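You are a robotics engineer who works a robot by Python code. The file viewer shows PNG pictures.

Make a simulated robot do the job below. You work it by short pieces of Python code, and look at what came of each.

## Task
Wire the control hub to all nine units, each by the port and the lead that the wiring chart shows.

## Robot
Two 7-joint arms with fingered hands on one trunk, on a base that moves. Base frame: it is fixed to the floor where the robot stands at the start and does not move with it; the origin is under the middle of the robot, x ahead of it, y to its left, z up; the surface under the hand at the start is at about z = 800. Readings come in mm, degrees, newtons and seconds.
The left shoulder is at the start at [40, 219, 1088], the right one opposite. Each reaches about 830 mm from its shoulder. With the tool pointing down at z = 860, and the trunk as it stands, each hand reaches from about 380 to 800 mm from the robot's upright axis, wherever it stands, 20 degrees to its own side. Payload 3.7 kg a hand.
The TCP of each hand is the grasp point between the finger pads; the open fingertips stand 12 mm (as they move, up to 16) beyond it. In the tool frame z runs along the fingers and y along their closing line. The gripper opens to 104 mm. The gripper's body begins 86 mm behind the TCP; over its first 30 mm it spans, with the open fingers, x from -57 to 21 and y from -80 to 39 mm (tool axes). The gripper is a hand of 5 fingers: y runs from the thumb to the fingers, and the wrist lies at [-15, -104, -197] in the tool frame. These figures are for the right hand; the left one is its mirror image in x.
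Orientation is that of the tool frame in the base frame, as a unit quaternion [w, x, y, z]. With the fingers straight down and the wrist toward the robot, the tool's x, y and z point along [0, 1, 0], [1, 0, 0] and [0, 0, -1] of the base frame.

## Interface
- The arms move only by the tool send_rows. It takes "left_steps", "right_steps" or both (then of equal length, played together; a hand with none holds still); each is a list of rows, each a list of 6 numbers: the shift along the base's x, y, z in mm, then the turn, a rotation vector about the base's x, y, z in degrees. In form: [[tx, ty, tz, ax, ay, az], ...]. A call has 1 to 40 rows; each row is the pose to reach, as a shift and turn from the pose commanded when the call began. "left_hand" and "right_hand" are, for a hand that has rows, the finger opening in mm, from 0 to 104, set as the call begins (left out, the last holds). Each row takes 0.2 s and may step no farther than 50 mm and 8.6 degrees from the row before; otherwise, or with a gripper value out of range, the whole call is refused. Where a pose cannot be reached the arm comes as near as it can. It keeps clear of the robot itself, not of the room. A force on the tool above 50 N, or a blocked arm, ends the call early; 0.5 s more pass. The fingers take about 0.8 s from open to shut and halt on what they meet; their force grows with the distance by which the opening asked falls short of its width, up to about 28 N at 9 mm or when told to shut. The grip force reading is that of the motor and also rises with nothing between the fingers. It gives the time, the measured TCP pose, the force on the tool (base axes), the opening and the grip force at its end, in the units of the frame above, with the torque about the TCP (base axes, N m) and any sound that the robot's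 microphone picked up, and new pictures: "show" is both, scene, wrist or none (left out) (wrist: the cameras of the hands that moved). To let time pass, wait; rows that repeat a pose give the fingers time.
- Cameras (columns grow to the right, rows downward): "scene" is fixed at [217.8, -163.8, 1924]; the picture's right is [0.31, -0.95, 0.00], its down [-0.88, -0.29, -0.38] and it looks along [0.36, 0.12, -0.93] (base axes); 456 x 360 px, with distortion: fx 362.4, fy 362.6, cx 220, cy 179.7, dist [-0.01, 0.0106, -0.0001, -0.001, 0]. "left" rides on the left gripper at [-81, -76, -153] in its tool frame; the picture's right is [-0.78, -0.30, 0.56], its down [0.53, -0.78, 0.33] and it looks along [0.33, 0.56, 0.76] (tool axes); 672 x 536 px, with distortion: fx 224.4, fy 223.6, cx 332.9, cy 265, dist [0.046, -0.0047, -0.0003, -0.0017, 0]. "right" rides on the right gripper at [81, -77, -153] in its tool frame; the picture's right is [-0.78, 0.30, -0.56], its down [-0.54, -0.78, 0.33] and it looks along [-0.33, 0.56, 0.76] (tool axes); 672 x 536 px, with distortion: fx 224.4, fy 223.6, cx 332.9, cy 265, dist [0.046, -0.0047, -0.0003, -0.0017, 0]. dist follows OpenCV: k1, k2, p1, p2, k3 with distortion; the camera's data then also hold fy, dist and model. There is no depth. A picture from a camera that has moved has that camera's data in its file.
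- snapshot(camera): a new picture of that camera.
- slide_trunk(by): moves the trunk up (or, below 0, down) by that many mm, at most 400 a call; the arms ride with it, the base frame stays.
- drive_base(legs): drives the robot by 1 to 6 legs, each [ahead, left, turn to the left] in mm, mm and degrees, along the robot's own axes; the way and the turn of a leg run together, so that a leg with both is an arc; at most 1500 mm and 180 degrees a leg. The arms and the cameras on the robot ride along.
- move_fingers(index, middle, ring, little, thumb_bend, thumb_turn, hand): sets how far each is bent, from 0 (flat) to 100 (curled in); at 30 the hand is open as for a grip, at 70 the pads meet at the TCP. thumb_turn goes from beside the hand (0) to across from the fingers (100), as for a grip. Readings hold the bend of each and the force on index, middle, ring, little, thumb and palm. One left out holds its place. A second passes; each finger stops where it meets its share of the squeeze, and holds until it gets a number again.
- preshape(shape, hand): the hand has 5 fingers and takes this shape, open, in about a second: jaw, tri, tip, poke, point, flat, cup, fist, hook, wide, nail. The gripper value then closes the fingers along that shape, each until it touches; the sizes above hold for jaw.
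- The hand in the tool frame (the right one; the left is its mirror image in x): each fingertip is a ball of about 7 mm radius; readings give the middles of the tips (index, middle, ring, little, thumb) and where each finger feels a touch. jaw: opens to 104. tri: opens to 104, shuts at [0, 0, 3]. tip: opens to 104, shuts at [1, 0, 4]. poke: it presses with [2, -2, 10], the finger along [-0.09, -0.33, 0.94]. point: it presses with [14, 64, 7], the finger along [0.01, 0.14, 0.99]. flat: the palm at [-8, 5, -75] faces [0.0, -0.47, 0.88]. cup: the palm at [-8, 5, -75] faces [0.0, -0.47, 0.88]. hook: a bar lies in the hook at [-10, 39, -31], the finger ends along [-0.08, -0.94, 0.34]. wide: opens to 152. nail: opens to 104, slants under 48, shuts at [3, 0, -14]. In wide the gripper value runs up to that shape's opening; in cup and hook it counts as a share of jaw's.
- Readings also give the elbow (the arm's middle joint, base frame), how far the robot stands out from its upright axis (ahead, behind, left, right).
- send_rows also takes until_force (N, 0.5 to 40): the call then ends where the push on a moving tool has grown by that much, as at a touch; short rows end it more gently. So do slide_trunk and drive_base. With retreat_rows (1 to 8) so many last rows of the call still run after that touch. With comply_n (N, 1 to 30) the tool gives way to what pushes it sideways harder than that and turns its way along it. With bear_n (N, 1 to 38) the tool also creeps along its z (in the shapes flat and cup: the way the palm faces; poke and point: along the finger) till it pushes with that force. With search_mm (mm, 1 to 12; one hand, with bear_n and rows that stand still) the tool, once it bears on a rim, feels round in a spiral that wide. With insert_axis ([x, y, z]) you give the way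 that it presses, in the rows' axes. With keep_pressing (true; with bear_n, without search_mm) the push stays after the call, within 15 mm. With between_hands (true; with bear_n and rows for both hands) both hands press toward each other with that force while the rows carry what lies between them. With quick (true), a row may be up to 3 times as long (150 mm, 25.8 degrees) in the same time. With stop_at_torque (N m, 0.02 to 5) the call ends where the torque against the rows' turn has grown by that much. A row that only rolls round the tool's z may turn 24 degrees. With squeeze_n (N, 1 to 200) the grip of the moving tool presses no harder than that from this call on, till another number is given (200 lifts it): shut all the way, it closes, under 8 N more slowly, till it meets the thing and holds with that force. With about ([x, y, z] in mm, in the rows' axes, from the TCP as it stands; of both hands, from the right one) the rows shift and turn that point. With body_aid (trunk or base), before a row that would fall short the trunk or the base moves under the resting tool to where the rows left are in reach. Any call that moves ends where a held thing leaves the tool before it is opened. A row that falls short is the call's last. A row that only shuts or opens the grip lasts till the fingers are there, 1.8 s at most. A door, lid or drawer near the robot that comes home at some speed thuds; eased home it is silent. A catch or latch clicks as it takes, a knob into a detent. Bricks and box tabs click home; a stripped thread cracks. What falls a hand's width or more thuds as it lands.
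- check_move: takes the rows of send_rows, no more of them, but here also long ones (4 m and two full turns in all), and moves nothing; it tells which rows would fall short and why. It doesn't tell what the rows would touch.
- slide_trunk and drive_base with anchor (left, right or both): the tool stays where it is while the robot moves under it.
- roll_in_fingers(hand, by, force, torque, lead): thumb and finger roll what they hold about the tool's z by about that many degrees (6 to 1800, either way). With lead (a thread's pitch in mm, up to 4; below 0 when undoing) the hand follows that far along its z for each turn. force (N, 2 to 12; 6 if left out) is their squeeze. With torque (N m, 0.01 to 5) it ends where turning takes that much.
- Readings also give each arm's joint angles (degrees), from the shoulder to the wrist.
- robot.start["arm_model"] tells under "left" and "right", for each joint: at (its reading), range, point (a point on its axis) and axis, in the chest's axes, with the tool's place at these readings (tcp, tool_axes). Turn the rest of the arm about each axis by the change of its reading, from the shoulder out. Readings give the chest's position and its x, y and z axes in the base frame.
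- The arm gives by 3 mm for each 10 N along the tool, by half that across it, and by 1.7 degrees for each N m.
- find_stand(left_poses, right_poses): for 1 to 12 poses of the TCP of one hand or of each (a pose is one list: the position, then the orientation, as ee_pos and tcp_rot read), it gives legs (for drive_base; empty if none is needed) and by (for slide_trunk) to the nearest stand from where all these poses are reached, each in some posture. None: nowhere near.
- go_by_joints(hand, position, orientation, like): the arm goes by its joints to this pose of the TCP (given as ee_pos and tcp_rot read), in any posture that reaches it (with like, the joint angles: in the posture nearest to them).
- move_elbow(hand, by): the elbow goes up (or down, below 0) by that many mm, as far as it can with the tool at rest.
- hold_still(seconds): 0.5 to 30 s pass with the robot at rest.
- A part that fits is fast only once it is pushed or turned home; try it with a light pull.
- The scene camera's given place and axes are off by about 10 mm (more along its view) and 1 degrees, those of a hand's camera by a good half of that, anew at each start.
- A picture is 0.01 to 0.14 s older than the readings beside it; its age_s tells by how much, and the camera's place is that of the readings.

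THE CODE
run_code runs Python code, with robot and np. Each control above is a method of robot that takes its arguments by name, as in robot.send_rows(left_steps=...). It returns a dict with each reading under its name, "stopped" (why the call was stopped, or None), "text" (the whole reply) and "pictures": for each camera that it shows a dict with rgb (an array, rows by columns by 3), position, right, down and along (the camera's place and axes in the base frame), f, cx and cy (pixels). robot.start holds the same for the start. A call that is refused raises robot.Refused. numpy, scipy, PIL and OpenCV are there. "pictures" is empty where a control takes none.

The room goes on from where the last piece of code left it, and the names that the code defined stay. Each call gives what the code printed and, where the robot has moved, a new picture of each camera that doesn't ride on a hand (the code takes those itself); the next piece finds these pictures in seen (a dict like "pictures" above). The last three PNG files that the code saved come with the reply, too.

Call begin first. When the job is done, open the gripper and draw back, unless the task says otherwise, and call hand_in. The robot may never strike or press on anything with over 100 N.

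Request:
begin()

```text
The code runs in /workdir/runs/start0.
time: 0.0
left_ee_pos: [434.5, 195.2, 1147.4]
left_tcp_rot: [0.0, 0.707, 0.707, 0.001]
left_force: [0.7, 0.0, -0.8]
left_torque: [0.01, 0.01, 0.0]
left_width: 103.5
left_grip_force: 0.0
left_shape: jaw
left_bend: [30.0, 30.0, 30.0, 30.0, 30.0, 97.0]
left_finger forces: [0.0, 0.0, 0.1, 0.0, 0.0, 0.1]
left_fingertips: [[-6.0, 58.3, 2.9], [10.9, 59.3, 4.5], [27.9, 59.5, -0.1], [42.9, 57.4, -19.4], [-0.3, -58.9, 2.2]]
left_joint angles: [102.6, 43.2, -51.3, 108.9, 79.0, -115.2, 57.3]
left_elbow: [271.0, 424.9, 1152.5]
right_ee_pos: [438.8, -223.1, 1025.4]
right_tcp_rot: [-0.001, 0.707, 0.707, -0.001]
right_force: [-0.2, 0.4, -0.2]
right_torque: [0.02, 0.03, -0.01]
right_width: 103.4
right_grip_force: 0.1
right_shape: jaw
right_bend: [30.0, 30.0, 30.0, 30.0, 30.0, 97.0]
right_finger forces: [0.0, 0.0, 0.0, 0.1, 0.0, 0.1]
right_fingertips: [[6.3, 58.2, 2.9], [-11.2, 58.8, 3.9], [-28.1, 59.1, -0.1], [-43.5, 56.9, -19.5], [-0.1, -59.0, 1.4]]
right_joint angles: [69.5, 46.1, -32.9, 123.9, 62.5, -115.2, 52.2]
right_elbow: [259.7, -438.1, 1021.7]
trunk travel left (down, up): [-325.0, 146.0]
robot x, y, heading: [-0.4, 1.2, 0.1]
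stands out: [514.0, 387.0, 502.0, 518.0]
chest position: [2.4, 0.8, 1087.2]
chest axes: [[1.0, 0.0, -0.0016], [0.0, 1.0, 0.0001], [0.0016, -0.0001, 1.0]]
at 0 s; pictures: scene
```

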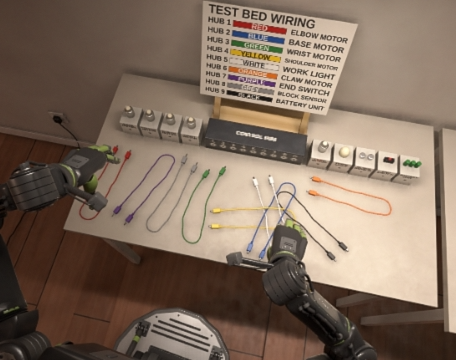

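```python
import numpy as np, cv2, json
from PIL import Image
print(robot.start.keys())
print(robot.start['arm_model'])
for c in ['scene','left','right']:
    r=robot.snapshot(camera=c)
    p=r['pictures'][c]
    print({k:v for k,v in p.items() if k!='rgb'})
    im=Image.fromarray(p['rgb'])
    s=3 if c=='scene' else 2
    im.resize((im.width*s,im.height*s),Image.LANCZOS).save(f'{c}.png')
print(r['text'])
```

```text
dict_keys(['stopped', 'text', 'time', 'left_ee_pos', 'left_tcp_rot', 'left_force', 'left_torque', 'left_width', 'left_grip_force', 'left_shape', 'left_bend', 'left_finger forces', 'left_fingertips', 'left_joint angles', 'left_elbow', 'right_ee_pos', 'right_tcp_rot', 'right_force', 'right_torque', 'right_width', 'right_grip_force', 'right_shape', 'right_bend', 'right_finger forces', 'right_fingertips', 'right_joint angles', 'right_elbow', 'trunk travel left (down, up)', 'robot x, y, heading', 'stands out', 'chest position', 'chest axes', 'pictures', 'arm_model'])
{'left': {'at': [102.6, 43.16, -51.34, 108.92, 79.0, -115.23, 57.26], 'range': [[-66.0, 170.0], [-23.0, 147.0], [-147.0, 147.0], [2.0, 144.0], [-164.0, 164.0], [-115.0, 115.0], [-172.0, 172.0]], 'point': [[38.2, 150.7, 0.6], [38.2, 219.3, 0.6], [105.9, 284.4, 15.9], [271.6, 424.9, 66.0], [300.0, 362.9, 133.3], [326.3, 211.5, 259.9], [359.5, 211.4, 216.0]], 'axis': [[0.0, -1.0, 0.0001], [-0.2198, 0.0001, 0.9756], [-0.7116, -0.6841, -0.1602], [0.5885, -0.4557, -0.6678], [-0.1324, 0.7605, -0.6357], [-0.6707, -0.541, -0.5075], [-0.6038, 0.0007, 0.7972]], 'slides': [False, False, False, False, False, False, False], 'tcp': [431.3, 196.3, 62.9], 'tool_axes': [[0.0002, 1.0, -0.0007], [1.0, -0.0002, 0.0025], [0.0025, -0.0007, -1.0]]}, 'right': {'at': [69.53, 46.09, -32.95, 123.94, 62.48, -115.23, 52.23], 'range':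 [[-66.0, 170.0], [-23.0, 147.0], [-147.0, 147.0], [2.0, 144.0], [-164.0, 164.0], [-115.0, 115.0], [-172.0, 172.0]], 'point': [[38.2, -150.5, 0.7], [38.2, -219.0, 0.7], [100.1, -287.6, -22.3], [257.6, -440.0, -62.9], [293.0, -380.7, 3.5], [329.7, -238.3, 137.7], [362.9, -238.3, 93.9]], 'axis': [[0.0, -1.0, 0.0001], [-0.3483, -0.0001, -0.9374], [0.6501, -0.7204, -0.2414], [-0.3773, -0.5819, 0.7204], [0.1842, 0.7152, 0.6742], [0.6305, -0.6122, 0.4772], [0.6035, 0.0001, -0.7973]], 'slides': [False, False, False, False, False, False, False], 'tcp': [434.6, -223.3, -59.3], 'tool_axes': [[-0.0003, 1.0, -0.0001], [1.0, 0.0003, 0.0022], [0.0022, -0.0001, -1.0]]}}
{'position': array([ 217.8, -163.8, 1924. ]), 'right': array([ 0.3115, -0.9502,  0.    ]), 'down': array([-0.8795, -0.2883, -0.3785]), 'along': array([ 0.3597,  0.1179, -0.9256]), 'f': 362.4, 'cx': 220.0, 'cy': 179.7, 'fy': 362.6, 'dist': array([-0.01  ,  0.0106, -0.0001, -0.001 ,  0.    ]), 'model': 'radial', 'age_s': 0.048}
{'position': array([ 357.8,  114.4, 1302. ]), 'right': array([-0.2974, -0.7764, -0.5555]), 'down': array([-0.7772,  0.5349, -0.3315]), 'along': array([ 0.5545,  0.3332, -0.7626]), 'f': 224.4, 'cx': 332.9, 'cy': 265.0, 'fy': 223.6, 'dist': array([ 0.046 , -0.0047, -0.0003, -0.0017,  0.    ]), 'model': 'radial', 'age_s': 0.029}
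{'position': array([ 360. , -141.7, 1179.7]), 'right': array([ 0.2974, -0.7753,  0.5572]), 'down': array([-0.7761, -0.5362, -0.3318]), 'along': array([ 0.556 , -0.3337, -0.7612]), 'f': 224.4, 'cx': 332.9, 'cy': 265.0, 'fy': 223.6, 'dist': array([ 0.046 , -0.0047, -0.0003, -0.0017,  0.    ]), 'model': 'radial', 'age_s': 0.032}
taken
at 0 s; pictures: scene.png, left.png, right.png
```

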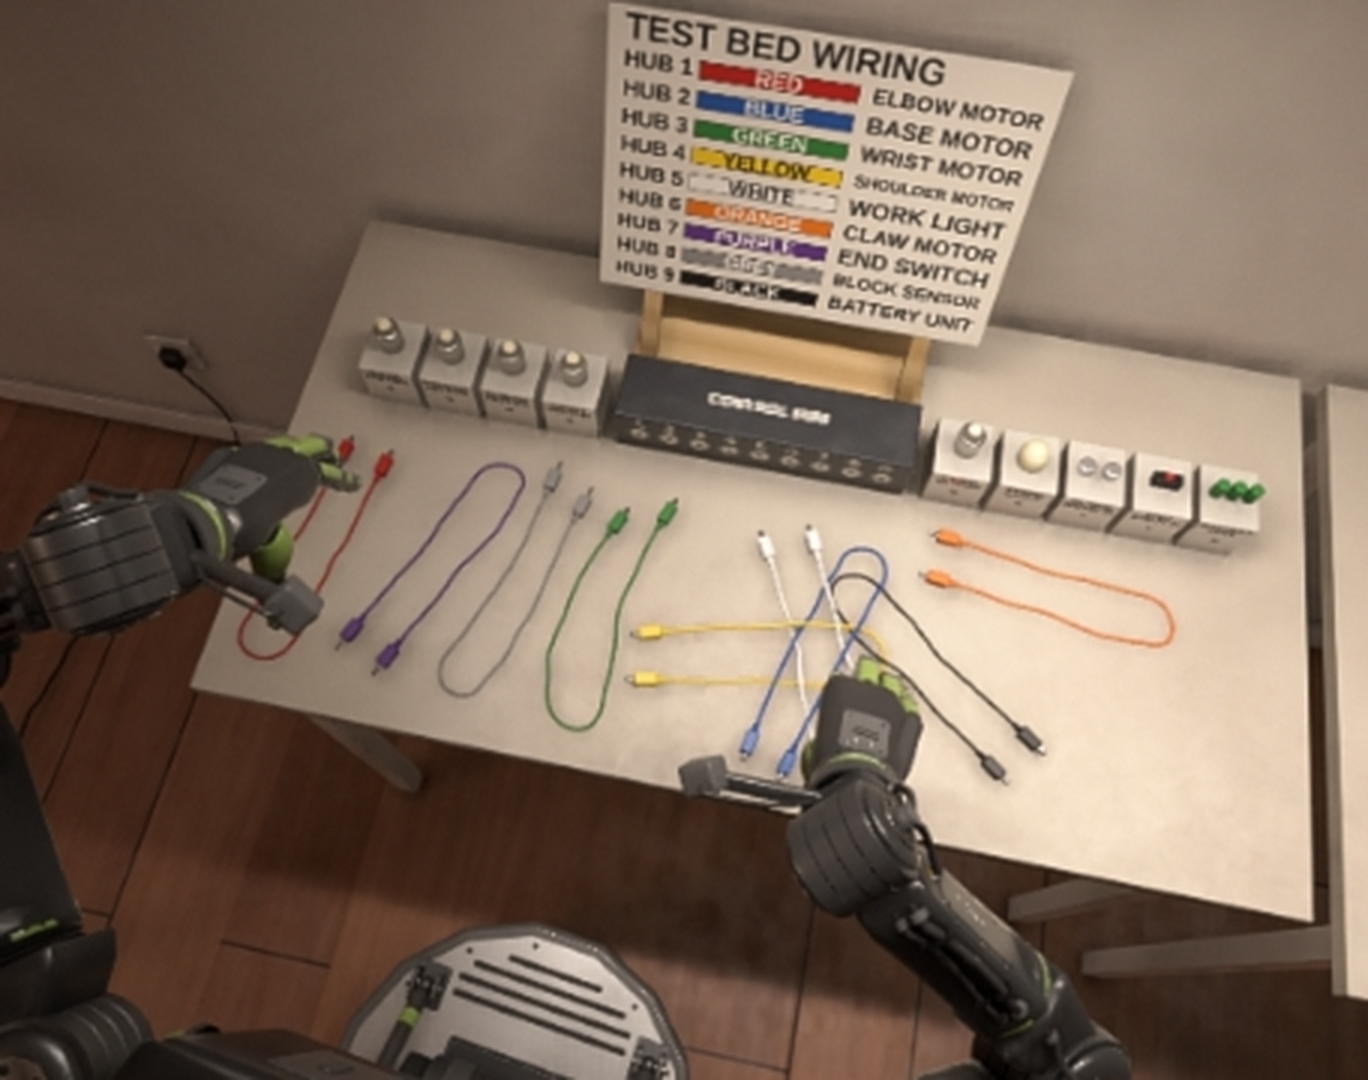

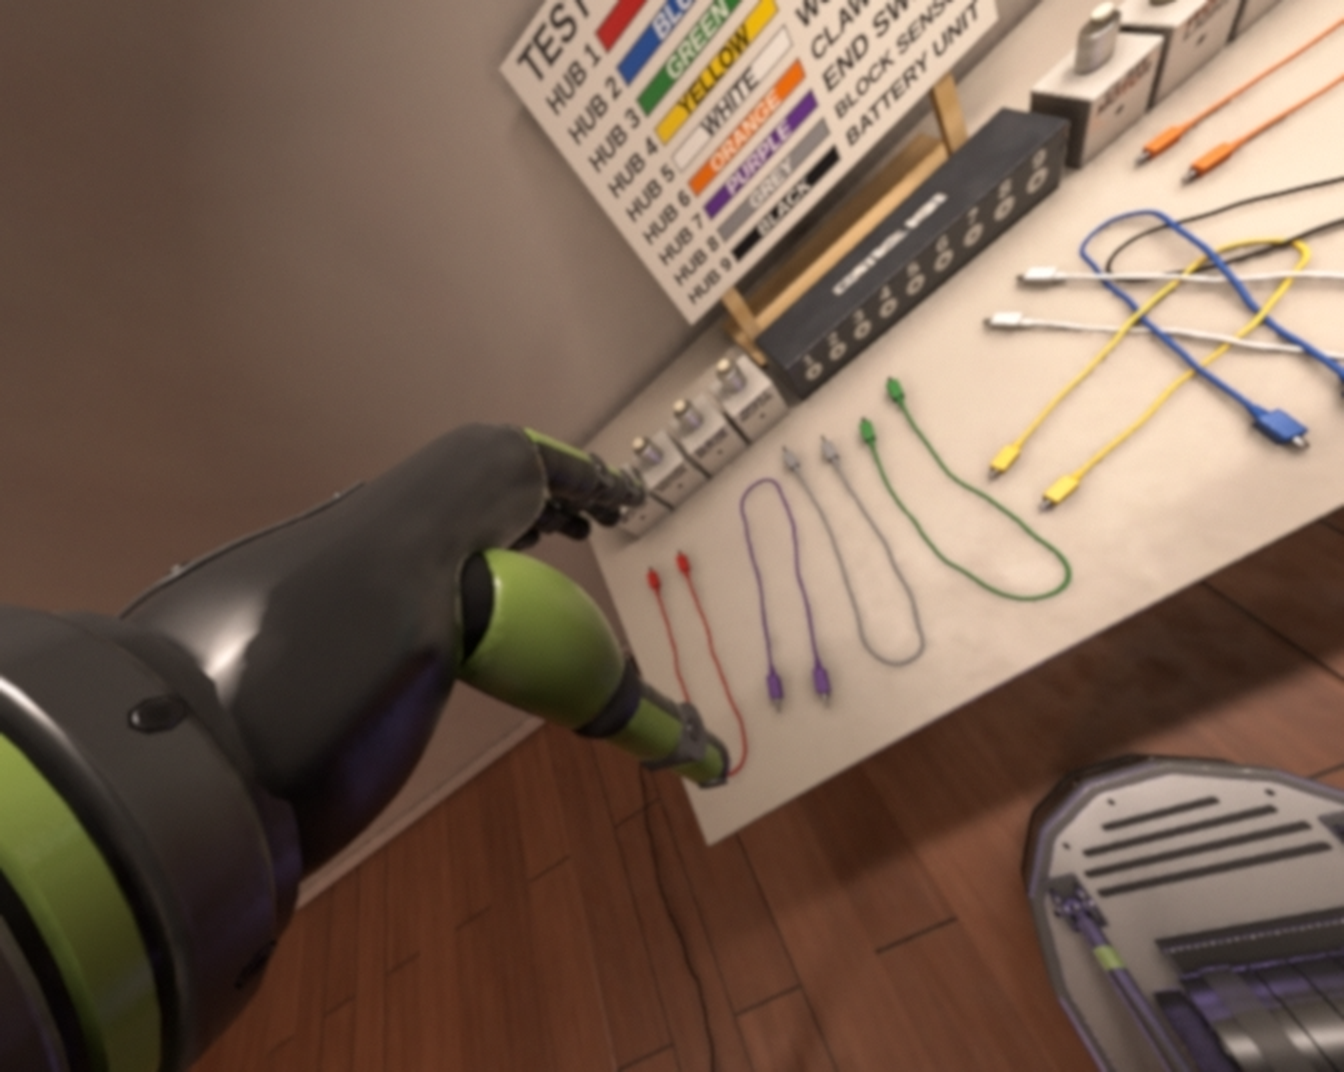

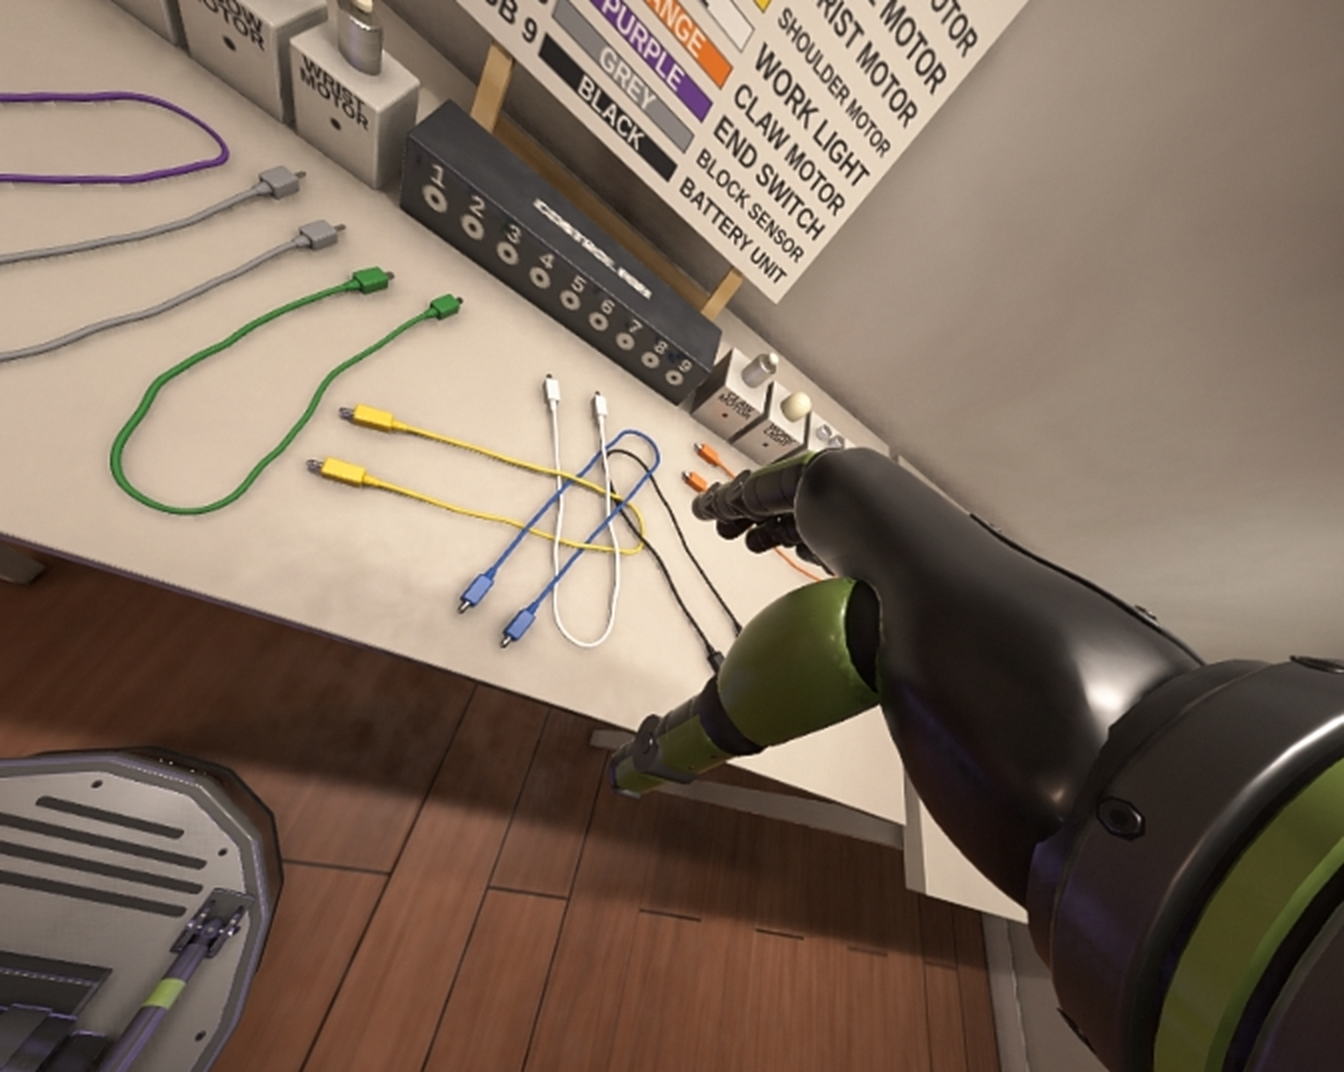

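```python
helpers = r'''
import numpy as np, cv2, pickle, os, time
from PIL import Image, ImageDraw
from scipy.spatial.transform import Rotation as Rot
np.set_printoptions(precision=2,suppress=True,linewidth=160)
def camR(p):
    R=np.array([p['right'],p['down'],p['along']],float)
    u,s,vt=np.linalg.svd(R); return u@vt
def camK(p): return np.array([[p['f'],0,p['cx']],[0,p.get('fy',p['f']),p['cy']],[0,0,1.]])
def proj(p,X):
    X=np.asarray(X,float); sh=X.shape[:-1]
    c=(X.reshape(-1,3)-p['position'])@camR(p).T
    z=np.maximum(c[:,2],1e-3)
    x=c[:,0]/z;y=c[:,1]/z
    k1,k2,p1,p2,k3=p['dist']; r2=x*x+y*y
    d=1+k1*r2+k2*r2*r2+k3*r2**3
    xd=x*d+2*p1*x*y+p2*(r2+2*x*x); yd=y*d+p1*(r2+2*y*y)+2*p2*x*y
    uv=np.stack([xd*p['f']+p['cx'],yd*p['fy']+p['cy']],-1)
    uv[(c[:,2]<1)|(r2>5)]=-1e4
    return uv.reshape(sh+(2,))
def ray(p,uv):
    uv=np.asarray(uv,float); sh=uv.shape[:-1]
    n=cv2.undistortPointsIter(uv.reshape(-1,1,2),camK(p),np.array(p['dist'],float),None,None,(cv2.TERM_CRITERIA_COUNT|cv2.TERM_CRITERIA_EPS,50,1e-9)).reshape(-1,2)
    d=np.c_[n,np.ones(len(n))]@camR(p); d/=np.linalg.norm(d,axis=1)[:,None]
    return d.reshape(sh+(3,))
def onz(p,uv,z):
    d=ray(p,uv); t=(z-p['position'][2])/d[...,2]
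    return p['position']+d*t[...,None]
def onplane(p,uv,o,n):
    d=ray(p,uv); n=np.asarray(n,float); t=((np.asarray(o,float)-p['position'])@n)/(d@n)
    return p['position']+d*np.asarray(t)[...,None]
def tri(obs):
    A=np.zeros((3,3));b=np.zeros(3)
    for p,uv in obs:
        d=ray(p,uv);M=np.eye(3)-np.outer(d,d);A+=M;b+=M@p['position']
    X=np.linalg.solve(A,b)
    return X,[float(np.round(np.linalg.norm(proj(p,X)-uv),2)) for p,uv in obs]
def topview(p,z,x0,x1,y0,y1,s=1.,grid=50,name=None):
    # image up=+x, left=+y
    xs=x1-np.arange(int((x1-x0)*s))/s; ys=y1-np.arange(int((y1-y0)*s))/s
    X=np.stack(np.broadcast_arrays(xs[:,None],ys[None,:],z),-1)
    uv=proj(p,X).astype(np.float32)
    im=cv2.remap(p['rgb'],uv[...,0],uv[...,1],cv2.INTER_CUBIC)
    if grid:
        ov=im.copy()
        for x in np.arange(np.ceil(x0/grid)*grid,x1,grid):
            r=int(round((x1-x)*s)); cv2.line(ov,(0,r),(im.shape[1],r),(0,255,255),1)
        for y in np.arange(np.ceil(y0/grid)*grid,y1,grid):
            c=int(round((y1-y)*s)); cv2.line(ov,(c,0),(c,im.shape[0]),(0,255,255),1)
        im=cv2.addWeighted(im,.75,ov,.25,0)
        for x in np.arange(np.ceil(x0/grid)*grid,x1,grid):
            r=int(round((x1-x)*s)); cv2.putText(im,'%d'%x,(2,r-2),0,.4,(0,0,255),1)
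        for y in np.arange(np.ceil(y0/grid)*grid,y1,grid):
            c=int(round((y1-y)*s)); cv2.putText(im,'%d'%y,(c+2,12),0,.4,(0,0,255),1)
    if name: Image.fromarray(im).save(name)
    return im
def crop(p,u0,v0,u1,v1,s=4,name=None,tick=20,marks=None):
    rgb=p['rgb'] if isinstance(p,dict) else p
    us=u0+np.arange(int((u1-u0)*s))/s; vs=v0+np.arange(int((v1-v0)*s))/s
    U,V=np.meshgrid(us,vs)
    im=cv2.remap(rgb,U.astype(np.float32),V.astype(np.float32),cv2.INTER_CUBIC)
    if tick:
        for u in np.arange(np.ceil(u0/tick)*tick,u1,tick):
            c=int(round((u-u0)*s)); cv2.line(im,(c,0),(c,8),(0,255,255),1); cv2.putText(im,'%d'%u,(c+2,18),0,.4,(0,255,255),1)
        for v in np.arange(np.ceil(v0/tick)*tick,v1,tick):
            r=int(round((v-v0)*s)); cv2.line(im,(0,r),(8,r),(0,255,255),1); cv2.putText(im,'%d'%v,(10,r+4),0,.4,(0,255,255),1)
    if marks is not None:
        for m in marks:
            cv2.drawMarker(im,(int(round((m[0]-u0)*s)),int(round((m[1]-v0)*s))),(255,0,255),cv2.MARKER_CROSS,9,1)
    if name: Image.fromarray(im).save(name)
    return im
def save(im,name): Image.fromarray(im).save(name)
def q2R(q): return Rot.from_quat([q[1],q[2],q[3],q[0]]).as_matrix()
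def R2q(R):
    q=Rot.from_matrix(R).as_quat(); return [float(q[3]),float(q[0]),float(q[1]),float(q[2])]
def rv(v): return Rot.from_rotvec(np.radians(np.asarray(v,float))).as_matrix()
def unit(v): v=np.asarray(v,float); return v/np.linalg.norm(v)
'''
open('helpers.py','w').write(helpers); exec(helpers)
P0={c:robot.snapshot(camera=c)['pictures'][c] for c in ['scene','left','right']}
topview(P0['scene'],800,300,1000,-850,550,1,50,'a.png')
topview(P0['left'],800,300,1000,-850,550,1,50,'b.png')
topview(P0['right'],800,300,1000,-850,550,1,50,'c.png')
```

```text
at 0 s; pictures: a.png, b.png, c.png
```

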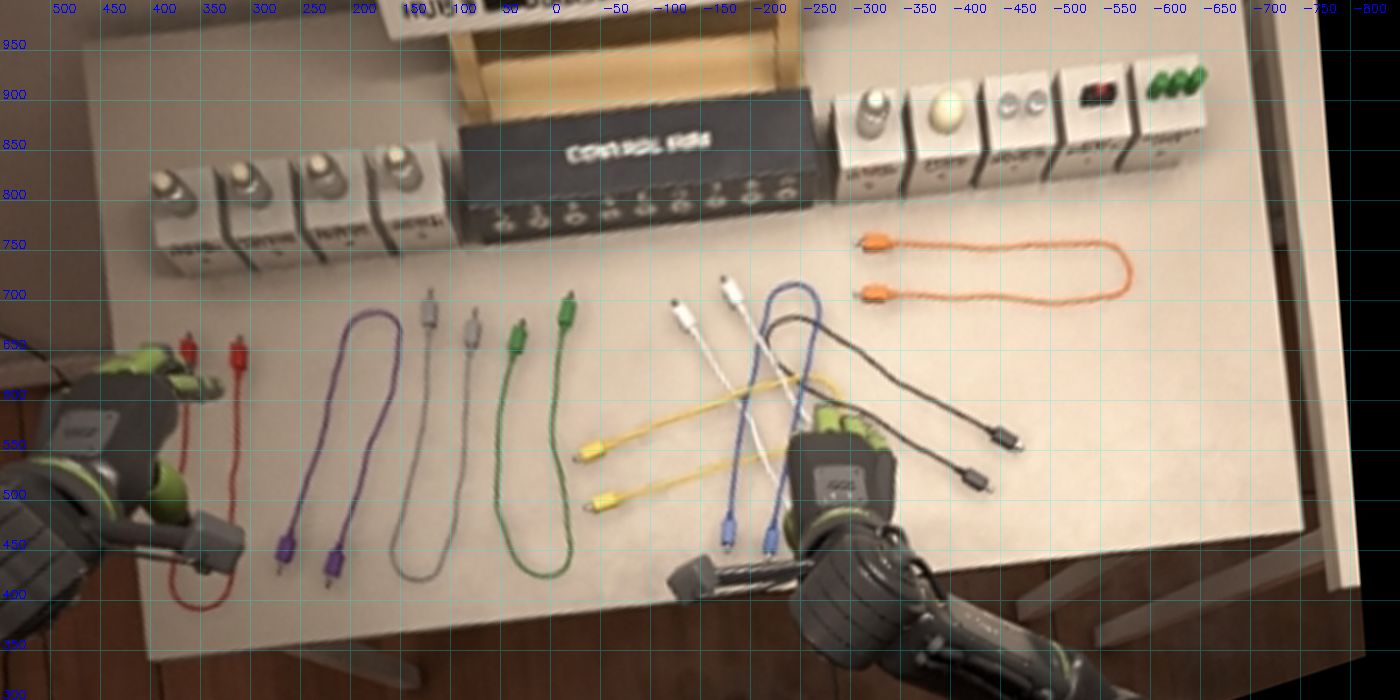

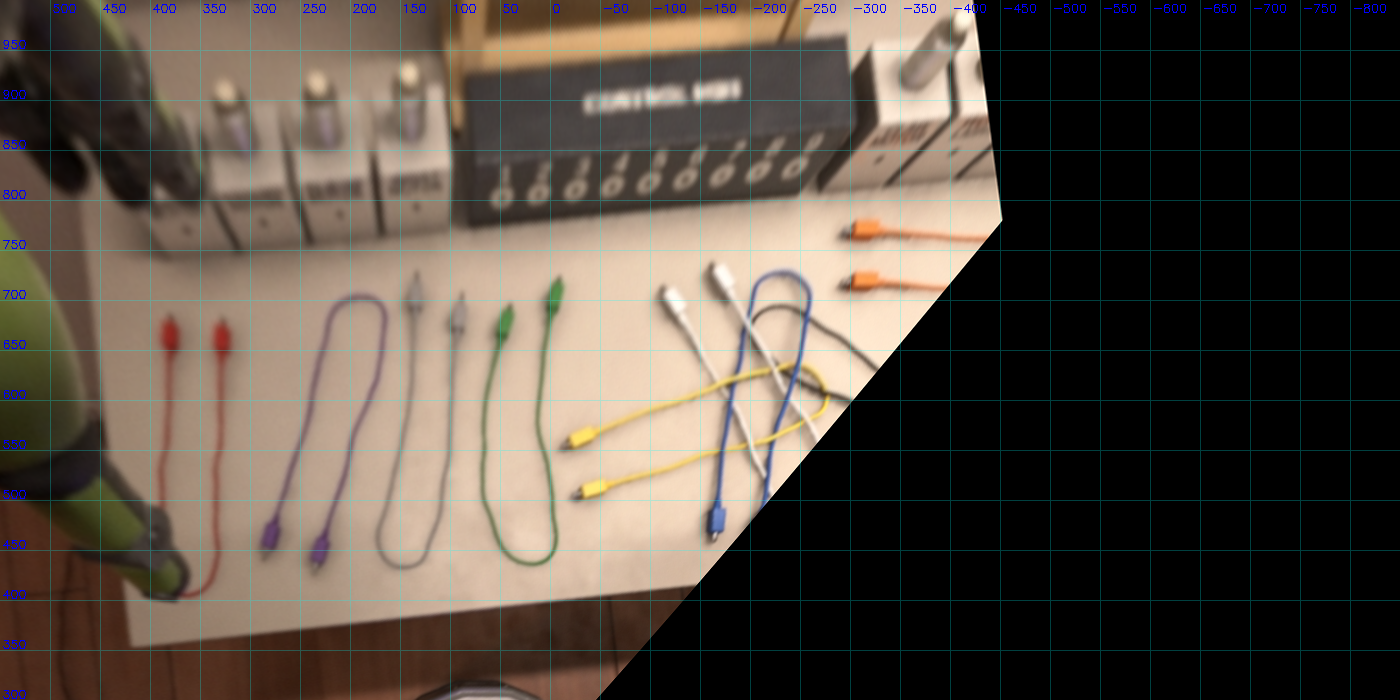

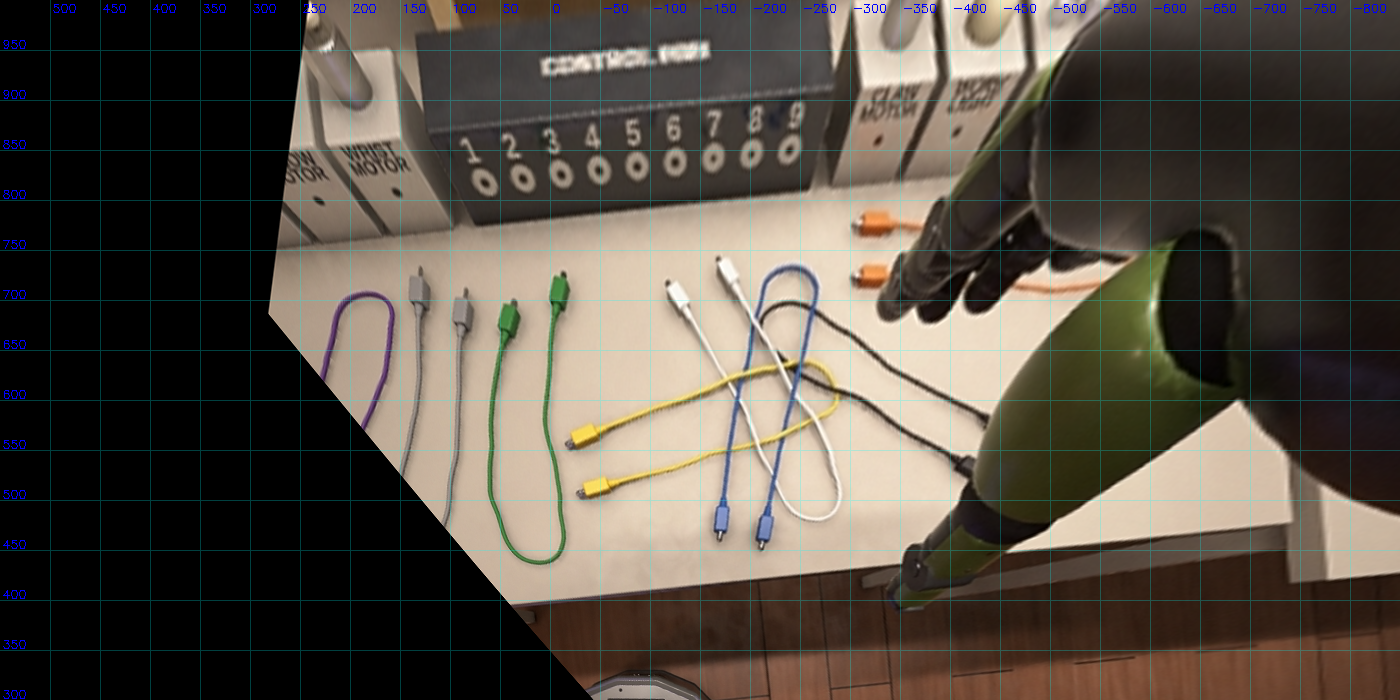

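```python
h2 = r'''
S={}
LOG=[]
def upd(r):
    for k,v in r.items():
        if k not in('pictures','text'): S[k]=v
    return r
def pose(h):
    return np.array(S[h+'_ee_pos'],float), q2R(S[h+'_tcp_rot'])
def snap(c):
    r=robot.snapshot(camera=c); p=dict(r['pictures'][c]); p['cam']=c
    if c!='scene':
        p['tp'],p['tR']=pose(c)
    return p
def rows_to(p0,R0,p1,R1,step=40,astep=7.5,nmin=1):
    d=np.asarray(p1,float)-p0; w=np.degrees(Rot.from_matrix(R1@R0.T).as_rotvec())
    n=int(max(nmin,np.ceil(np.linalg.norm(d)/step),np.ceil(np.linalg.norm(w)/astep)))
    return [list(map(float,np.r_[d,w]*(i+1)/n)) for i in range(n)]
def send(h,rows,grip=None,**kw):
    a={h+'_steps':[list(map(float,r)) for r in rows]}
    if grip is not None: a[h+'_hand']=float(grip)
    r=upd(robot.send_rows(**a,**kw)); LOG.append(r['text'])
    if r['stopped']: print('  stopped:',r['stopped'])
    return r
def move(h,p=None,R=None,step=40,astep=7.5,grip=None,**kw):
    p0,R0=pose(h)
    if p is None:p=p0
    if R is None:R=R0
    rows=rows_to(p0,R0,p,R,step,astep)
    if len(rows)>40:
        k=len(rows)//2
        r=move(h,p0+np.array(rows[k][:3]),rv(rows[k][3:])@R0,step,astep,grip,**kw)
        if r['stopped']: return r
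        return move(h,p,R,step,astep,None,**kw)
    r=send(h,rows,grip,**kw)
    p1,R1=pose(h); e=np.linalg.norm(p1-p); ea=np.degrees(Rot.from_matrix(R1@R.T).magnitude())
    if (e>3 or ea>1.5) and not kw.get('until_force'): print('  off target',h,round(e,1),round(ea,1))
    return r
def st(h):
    print(h,'t',S['time'],'pos',S[h+'_ee_pos'],'q',S[h+'_tcp_rot'],'F',S[h+'_force'],'w',S[h+'_width'],'gf',S[h+'_grip_force'],'ff',S[h+'_finger forces'],'J',S[h+'_joint angles'])
RD=np.array([[0,1,0],[1,0,0],[0,0,-1.]]).T
'''
open('h2.py','w').write(h2); exec(h2)
upd(robot.start)
ims=[]
for sh in ['tri','tip','nail']:
    r=upd(robot.preshape(shape=sh,hand='right'))
    print(sh,S['right_fingertips'],S['right_bend'],S['right_width'])
    for g in [30,14]:
        r=send('right',[[0]*6]*5,g)
        print(sh,g,S['right_fingertips'],S['right_bend'],S['right_width'])
    ims.append(crop(snap('right'),250,180,560,420,2))
print(r['text'])
save(np.vstack(ims),'a.png')
```

```text
tri [[8.3, 58.5, 2.6], [-9.0, 58.9, 3.7], [-25.0, -7.7, -49.9], [-37.5, -7.5, -56.3], [-0.1, -59.0, 1.4]] [31.0, 30.0, 92.0, 92.0, 30.0, 97.0] 102.4
tri 30 [[9.4, 21.9, 3.2], [-8.8, 22.2, 3.9], [-25.6, -7.2, -56.2], [-36.9, -7.7, -61.5], [0.0, -23.2, 3.4]] [59.0, 58.0, 95.0, 96.0, 58.0, 100.0] 30.1
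tri 14 [[8.1, 14.4, 4.0], [-9.2, 14.5, 4.4], [-25.6, -7.2, -56.2], [-36.9, -7.7, -61.5], [0.4, -16.4, 3.4]] [65.0, 65.0, 95.0, 96.0, 64.0, 100.0] 16.3
tip [[2.0, 59.0, 1.4], [-8.6, -4.0, -46.0], [-25.6, -7.2, -56.2], [-36.9, -7.7, -61.5], [0.0, -58.7, 2.0]] [30.0, 92.0, 95.0, 96.0, 34.0, 98.0] 93.0
tip 30 [[0.3, 22.1, 3.6], [-9.0, -4.0, -46.8], [-24.8, -6.8, -54.9], [-36.9, -7.7, -61.5], [0.5, -23.0, 2.9]] [58.0, 93.0, 95.0, 96.0, 58.0, 100.0] 31.5
tip 14 [[1.1, 14.0, 4.0], [-9.0, -4.0, -46.8], [-24.8, -6.8, -54.9], [-36.9, -7.7, -61.5], [-0.1, -15.4, 4.1]] [64.0, 93.0, 95.0, 96.0, 65.0, 100.0] 14.1
nail [[0.0, 57.7, 3.2], [-9.0, -4.0, -46.8], [-24.8, -6.8, -54.9], [-36.9, -7.7, -61.5], [0.9, -59.4, 2.6]] [31.0, 93.0, 95.0, 96.0, 33.0, 97.0] 98.6
nail 30 [[1.8, 22.1, -13.9], [-9.0, -4.0, -46.8], [-24.8, -6.8, -54.9], [-35.8, -8.3, -61.4], [3.5, -22.6, -14.8]] [71.0, 93.0, 95.0, 96.0, 50.0, 100.0] 30.4
nail 14 [[3.1, 14.5, -13.5], [-9.0, -4.0, -46.8], [-25.5, -6.8, -55.8], [-35.8, -8.3, -61.4], [1.7, -15.2, -15.1]] [73.0, 93.0, 95.0, 96.0, 50.0, 100.0] 14.2
time: 16.6
left_ee_pos: [434.7, 195.1, 1147.3]
left_tcp_rot: [-0.001, 0.707, 0.707, 0.0]
left_force: [0.1, -0.4, 0.6]
left_mean force: [0.2, 0.04, -0.04]
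left_torque: [0.0, 0.0, 0.0]
left_width: 103.5
left_grip_force: 0.1
left_shape: jaw
left_bend: [30.0, 30.0, 30.0, 30.0, 30.0, 97.0]
left_finger forces: [0.0, 0.0, 0.1, 0.0, 0.0, 0.0]
left_fingertips: [[-6.0, 58.3, 2.9], [10.9, 59.3, 4.5], [27.9, 59.5, -0.1], [42.9, 57.4, -19.4], [-0.3, -58.9, 2.2]]
left_joint angles: [102.6, 43.1, -51.4, 108.8, 79.0, -115.2, 57.2]
left_elbow: [271.0, 424.9, 1152.5]
right_ee_pos: [436.3, -223.2, 1027.3]
right_tcp_rot: [-0.001, 0.707, 0.707, -0.001]
right_force: [0.6, 1.1, -0.4]
right_mean force: [0.06, 0.04, -0.12]
right_torque: [0.02, 0.01, 0.01]
right_width: 14.2
right_grip_force: 0.2
right_shape: nail
right_bend: [73.0, 93.0, 95.0, 96.0, 50.0, 100.0]
right_finger forces: [0.0, 0.1, 0.1, 0.0, 0.1, 0.0]
right_fingertips: [[3.1, 14.5, -13.5], [-9.0, -4.0, -46.8], [-25.5, -6.8, -55.8], [-35.8, -8.3, -61.4], [1.7, -15.2, -15.1]]
right_joint angles: [69.7, 46.0, -32.9, 124.1, 62.7, -115.5, 52.4]
right_elbow: [259.2, -442.3, 1022.6]
right joints allow a turn about the tool's z of: [140.0, -210.0]
trunk travel left (down, up): [-325.0, 146.0]
robot x, y, heading: [-0.4, 1.2, 0.1]
stands out: [511.0, 387.0, 502.0, 517.0]
chest position: [2.4, 0.8, 1087.2]
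chest axes: [[1.0, 0.0, -0.0016], [0.0, 1.0, 0.0001], [0.0016, -0.0001, 1.0]]
at 17 s; pictures: scene, a.png
```

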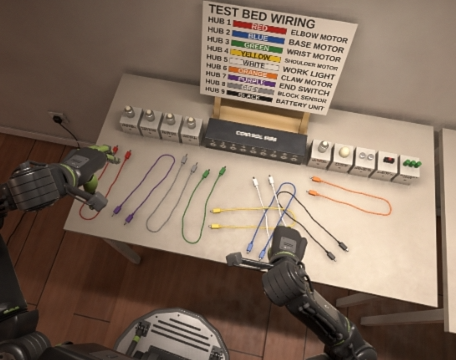

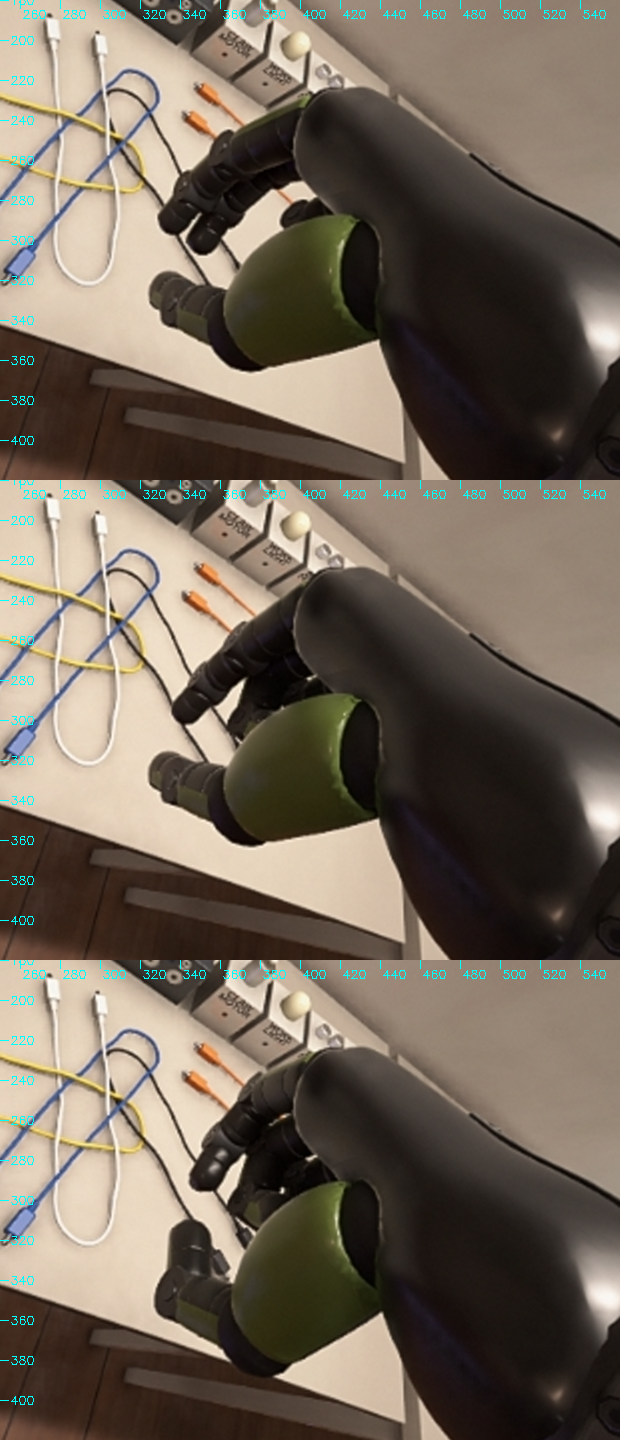

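```python
sc,lf,rt=P0['scene'],P0['left'],P0['right']
def T(*a): 
    obs=[]
    for c,u,v in a:
        s=3 if c is sc else 2
        obs.append((c,(np.array([u,v])+.5)/s-.5))
    return tri(obs)
print('chart LR',T((sc,979,346),(lf,997,22),(rt,779,303)))
print('chart LL',T((sc,600,281),(lf,691,323)))
print('chart UL',T((sc,610,3),(lf,499,69)))
print('port1',T((sc,638,433),(lf,813,371),(rt,435,197)))
print('port9',T((sc,882,477),(lf,1037,181),(rt,674,377)))
print('hub TFR',T((sc,917,459),(lf,1066,122),(rt,715,362)))
print('hub TBL',T((sc,629,353),(lf,757,337),(rt,449,101)))
print('claw port',T((sc,954,491),(lf,1117,111),(rt,725,415)))
print('wrist port',T((sc,571,421),(lf,762,421),(rt,335,125)))
print('wrist top',T((sc,571,360),(lf,725,366),(rt,364,0)))
h3=r'''
AM=robot.start['arm_model']
def fk(h,q):
    m=AM[h]; R=np.eye(3); t=np.zeros(3); pts=[];axs=[]
    for i in range(7):
        a=np.array(m['axis'][i]);a=a/np.linalg.norm(a);p=np.array(m['point'][i])
        pts.append(R@p+t);axs.append(R@a)
        Ri=rv(a*(q[i]-m['at'][i])); t=R@(p-Ri@p)+t; R=R@Ri
    return R@np.array(m['tcp'])+t, R@np.array(m['tool_axes']).T, np.array(pts), np.array(axs)
def chest():
    return np.array(S['chest position'],float), np.array(S['chest axes'],float).T
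def ik(h,p,R,q0,ch=None,margin=3,it=80,center=0.0):
    cp,cR=ch if ch is not None else chest()
    p=cR.T@(np.asarray(p,float)-cp); R=cR.T@R
    rg=np.array(AM[h]['range']); lo=rg[:,0]+margin; hi=rg[:,1]-margin
    q=np.clip(np.array(q0,float),lo,hi)
    for k in range(it):
        pp,RR,pts,axs=fk(h,q)
        e=np.r_[(p-pp)/200,Rot.from_matrix(R@RR.T).as_rotvec()]
        if np.linalg.norm(e)<1e-3 and (center==0 or k>25): break
        J=np.vstack([np.cross(axs,pp-pts).T/200,axs.T])
        act=np.ones(7)
        for _ in range(3):
            Ja=J*act
            Ji=Ja.T@np.linalg.inv(Ja@Ja.T+1e-3*np.eye(6))
            dq=np.degrees(Ji@e)
            if center:
                x=(q-(lo+hi)/2)/((hi-lo)/2)
                dq+=act*((np.eye(7)-Ji@Ja)@(-center*x**5))
            bad=((q+dq>hi)&(q>=hi-1e-6))|((q+dq<lo)&(q<=lo+1e-6))
            if not (bad&(act>0)).any(): break
            act[bad]=0
        dq*=min(1,25/max(1e-9,abs(dq).max()))
        q=np.clip(q+dq,lo,hi)
    pp,RR,pts,axs=fk(h,q)
    return q,np.linalg.norm(p-pp),np.degrees(Rot.from_matrix(R@RR.T).magnitude()),pts@cR.T+cp
def toolR(head,pitch=0,roll=0):
    # tool x along heading (deg), z down; pitch>0 tilts the fingers forward along heading; roll about heading
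    R=np.array([[1,0,0],[0,-1,0],[0,0,-1.]]).T
    return rv([0,0,head])@rv([roll,0,0])@rv([0,-pitch,0])@R
'''
open('h3.py','w').write(h3); exec(h3)
for pitch in [0,20,35]:
  for head in [-90,-45,6,45,90,135,186]:
    out=[]
    for y in [100,-100,-300,-500]:
        q,e,ea,pts=ik('right',[700,y,830],toolR(head,pitch),S['right_joint angles'],center=20)
        out.append(f"{e:.0f}/{ea:.0f} {np.round(q).astype(int).tolist()}")
    print(pitch,head,' | '.join(out))
```

```text
chart LR (array([ 946.58, -287.12,  907.82]), [2.85, 9.27, 3.95])
chart LL (array([886.66, 133.5 , 918.32]), [2.63, 3.32])
chart UL (array([ 992.61,  144.76, 1193.14]), [2.37, 3.3])
port1 (array([763.1 ,  45.66, 840.58]), [2.96, 4.22, 3.34])
port9 (array([ 799.3 , -228.97,  832.11]), [2.89, 5.7, 2.81])
hub TFR (array([ 808.29, -255.09,  872.71]), [3.0, 8.07, 4.98])
hub TBL (array([833.75,  78.2 , 877.98]), [1.91, 2.83, 2.3])
claw port (array([ 810.1 , -309.85,  829.55]), [3.11, 7.44, 2.83])
wrist port (array([755.85, 126.03, 833.97]), [3.04, 4.27, 4.61])
wrist top (array([784.84, 125.41, 918.29]), [2.49, 3.89, 6.16])
0 -90 187/15 [86, -8, -75, 30, 91, -110, -137] | 120/14 [90, -7, -86, 5, 96, -112, -165] | 113/20 [90, 8, -92, 5, 93, -112, -169] | 163/33 [91, 22, -97, 5, 89, -112, -169]
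0 -45 98/33 [88, -20, -94, 14, 84, -91, 169] | 116/12 [92, -2, -97, 30, 85, -112, 164] | 92/8 [88, 2, -96, 5, 67, -107, 134] | 125/10 [87, 18, -75, 5, 35, -101, 118]
0 6 87/22 [82, -20, -73, 21, 37, -89, 127] | 54/4 [84, -17, -83, 5, 43, -93, 106] | 24/2 [83, 0, -65, 5, 26, -85, 91] | 45/3 [83, 17, -49, 5, 12, -74, 76]
0 45 62/12 [85, -20, -96, 20, 53, -73, 97] | 0/0 [80, -7, -69, 23, 30, -79, 77] | 0/0 [73, 21, -59, 45, 28, -79, 66] | 10/1 [77, 28, -49, 21, 30, -60, 39]
0 90 14/4 [83, -20, -89, 17, 58, -53, 47] | 0/0 [73, 12, -64, 51, 41, -66, 38] | 0/0 [68, 30, -50, 52, 49, -63, 14] | 26/1 [81, 29, -48, 5, 70, -54, -33]
0 135 57/1 [78, -8, -78, 30, 79, -51, -11] | 0/0 [76, 8, -53, 30, 73, -62, -34] | 12/0 [80, 18, -41, 9, 75, -69, -64] | 92/6 [83, 31, -34, 5, 70, -79, -81]
0 186 110/2 [81, -17, -59, 5, 92, -75, -82] | 79/3 [77, 10, -56, 30, 91, -86, -82] | 99/6 [77, 27, -50, 30, 87, -97, -95] | 173/15 [79, 41, -42, 30, 71, -110, -111]
20 -90 165/27 [88, -20, -84, 7, 86, -103, -143] | 135/20 [92, -1, -97, 30, 101, -110, -143] | 121/16 [92, 13, -101, 30, 92, -112, -156] | 116/25 [88, 30, -98, 32, 77, -100, -164]
20 -45 112/30 [79, -20, -51, 22, 23, -99, 169] | 92/7 [87, -18, -99, 5, 64, -107, 157] | 69/5 [83, 10, -86, 30, 47, -108, 156] | 54/8 [80, 14, -30, 7, -9, -86, 130]
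20 6 81/13 [84, -20, -95, 22, 49, -83, 143] | 0/0 [79, -14, -65, 15, 19, -85, 121] | 0/0 [66, 15, -45, 48, 6, -90, 107] | 0/0 [71, 26, -37, 27, 10, -68, 88]
20 45 27/3 [78, -20, -77, 22, 31, -67, 104] | 0/0 [67, 10, -59, 59, 21, -78, 93] | 0/0 [60, 31, -46, 64, 27, -70, 74] | 0/0 [67, 36, -33, 33, 40, -54, 39]
20 90 0/0 [79, -14, -72, 20, 59, -46, 43] | 0/0 [67, 17, -52, 54, 52, -58, 34] | 0/0 [66, 30, -39, 42, 66, -60, 3] | 65/4 [79, 32, -30, 5, 71, -65, -36]
20 135 84/1 [73, -4, -64, 31, 87, -57, -16] | 39/1 [81, 2, -48, 5, 88, -71, -46] | 69/3 [82, 19, -42, 5, 83, -83, -59] | 151/11 [85, 34, -34, 5, 68, -95, -73]
20 186 159/6 [81, -15, -58, 5, 92, -88, -71] | 124/7 [84, 1, -58, 5, 91, -100, -83] | 144/11 [87, 17, -57, 5, 82, -109, -97] | 182/22 [90, 30, -54, 6, 66, -109, -113]
35 -90 207/32 [92, -20, -97, 5, 103, -112, -130] | 147/26 [94, -6, -107, 30, 109, -108, -135] | 113/16 [88, -3, -113, 5, 89, -112, -168] | 148/18 [90, 24, -109, 30, 77, -109, -157]
35 -45 120/28 [73, -20, -51, 30, 9, -102, 169] | 83/8 [82, -20, -91, 5, 42, -104, 162] | 43/2 [80, -5, -67, 5, 17, -96, 157] | 53/3 [67, 14, -13, 30, -30, -92, 135]
35 6 91/5 [75, -20, -79, 25, 20, -86, 149] | 0/0 [61, -6, -43, 48, -14, -91, 127] | 0/0 [51, 14, -26, 66, -13, -84, 109] | 0/0 [55, 31, -23, 51, 3, -65, 97]
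35 45 0/0 [70, -15, -67, 37, 13, -65, 115] | 0/0 [55, 14, -46, 72, 10, -70, 96] | 0/0 [50, 33, -34, 72, 27, -59, 77] | 0/0 [58, 40, -25, 39, 52, -47, 36]
35 90 0/0 [72, -5, -62, 33, 60, -40, 43] | 0/0 [61, 19, -43, 53, 64, -52, 26] | 0/0 [67, 27, -28, 28, 77, -62, -10] | 96/5 [77, 35, -23, 5, 77, -74, -35]
35 135 107/1 [69, -4, -53, 30, 90, -63, -17] | 72/2 [79, 4, -43, 5, 91, -80, -43] | 107/5 [81, 21, -39, 5, 86, -93, -53] | 196/15 [86, 36, -34, 5, 68, -106, -66]
35 186 200/11 [74, -3, -56, 30, 94, -95, -50] | 162/11 [85, 2, -58, 5, 92, -109, -74] | 162/16 [87, 16, -67, 5, 96, -112, -86] | 201/25 [91, 29, -71, 5, 89, -112, -100]
at 17 s; pictures: none, as the robot has not moved
```

```python
V=[]
robot.preshape(shape='tip',hand='right'); send('right',[[0]*6]*3,30)
def view(h,p,R):
    r=move(h,p,R); upd(robot.hold_still(seconds=0.5)); s=snap(h); V.append(s); return s
plan=[([520,-250,1000],toolR(90,0)),([600,-150,970],toolR(90,0)),([620,-250,960],toolR(120,0)),([560,-120,980],toolR(130,0)),([580,-330,970],toolR(140,0)),([660,-400,970],toolR(100,0))]
for p,R in plan:
    q,e,ea,pts=ik('right',p,R,S['right_joint angles'],center=20); print(round(e),round(ea),q.round())
for p,R in plan:
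    view('right',p,R); st('right')
save(np.vstack([np.hstack([v['rgb'] for v in V[0:2]]),np.hstack([v['rgb'] for v in V[2:4]]),np.hstack([v['rgb'] for v in V[4:6]])]),'a.png')
```

```text
0 0 [ 95.  57. -75. 108.  70. -83.  50.]
0 0 [ 92.  35. -78.  89.  62. -81.  53.]
0 0 [ 80.  43. -58.  74.  77. -74.  -3.]
0 0 [ 85.  38. -67.  90.  80. -74.  11.]
0 0 [ 80.  51. -55.  67.  95. -82. -36.]
0 0 [ 82.  43. -51.  51.  68. -75.  -8.]
right t 21.2 pos [520.0, -250.8, 998.1] q [-0.001, 0.707, 0.707, 0.0] F [-0.6, 0.4, 0.1] w 29.0 gf 0.0 ff [0.1, 0.0, 0.1, 0.1, 0.1, 0.0] J [71.6, 48.5, -43.3, 107.8, 58.1, -99.1, 42.0]
  off target right 3.2 0.4
right t 22.9 pos [601.8, -147.3, 970.9] q [0.002, 0.707, 0.707, 0.001] F [0.4, 0.6, -0.7] w 29.0 gf 0.1 ff [0.0, 0.0, 0.0, 0.1, 0.0, 0.0] J [75.6, 28.0, -52.1, 88.4, 45.9, -94.1, 43.2]
  off target right 3.8 0.4
right t 24.8 pos [620.3, -253.4, 960.8] q [0.0, 0.499, 0.867, 0.002] F [0.3, 0.2, 0.0] w 29.0 gf 0.1 ff [0.0, 0.0, 0.1, 0.0, 0.0, 0.1] J [73.2, 39.4, -45.0, 74.9, 69.7, -80.8, -5.2]
  off target right 5.8 0.4
right t 26.6 pos [557.7, -114.4, 980.1] q [0.001, 0.425, 0.905, -0.001] F [-0.6, -0.8, 0.4] w 29.0 gf 0.0 ff [0.1, 0.1, 0.0, 0.0, 0.0, 0.0] J [74.8, 32.0, -48.9, 91.5, 69.0, -85.8, 9.2]
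  off target right 4.7 0.1
right t 28.8 pos [582.0, -333.7, 968.9] q [0.0, 0.342, 0.94, 0.001] F [-0.3, -0.2, -0.5] w 29.0 gf 0.2 ff [0.1, 0.0, 0.1, 0.1, 0.1, 0.0] J [73.1, 46.3, -39.2, 66.6, 85.0, -89.7, -36.5]
right t 30.9 pos [657.9, -400.1, 970.9] q [-0.002, 0.642, 0.767, -0.003] F [-0.8, -0.3, 0.3] w 29.0 gf 0.0 ff [0.0, 0.0, 0.0, 0.1, 0.0, 0.1] J [80.7, 42.0, -46.2, 52.4, 64.9, -77.6, -8.6]
at 31 s; pictures: scene, a.png
```

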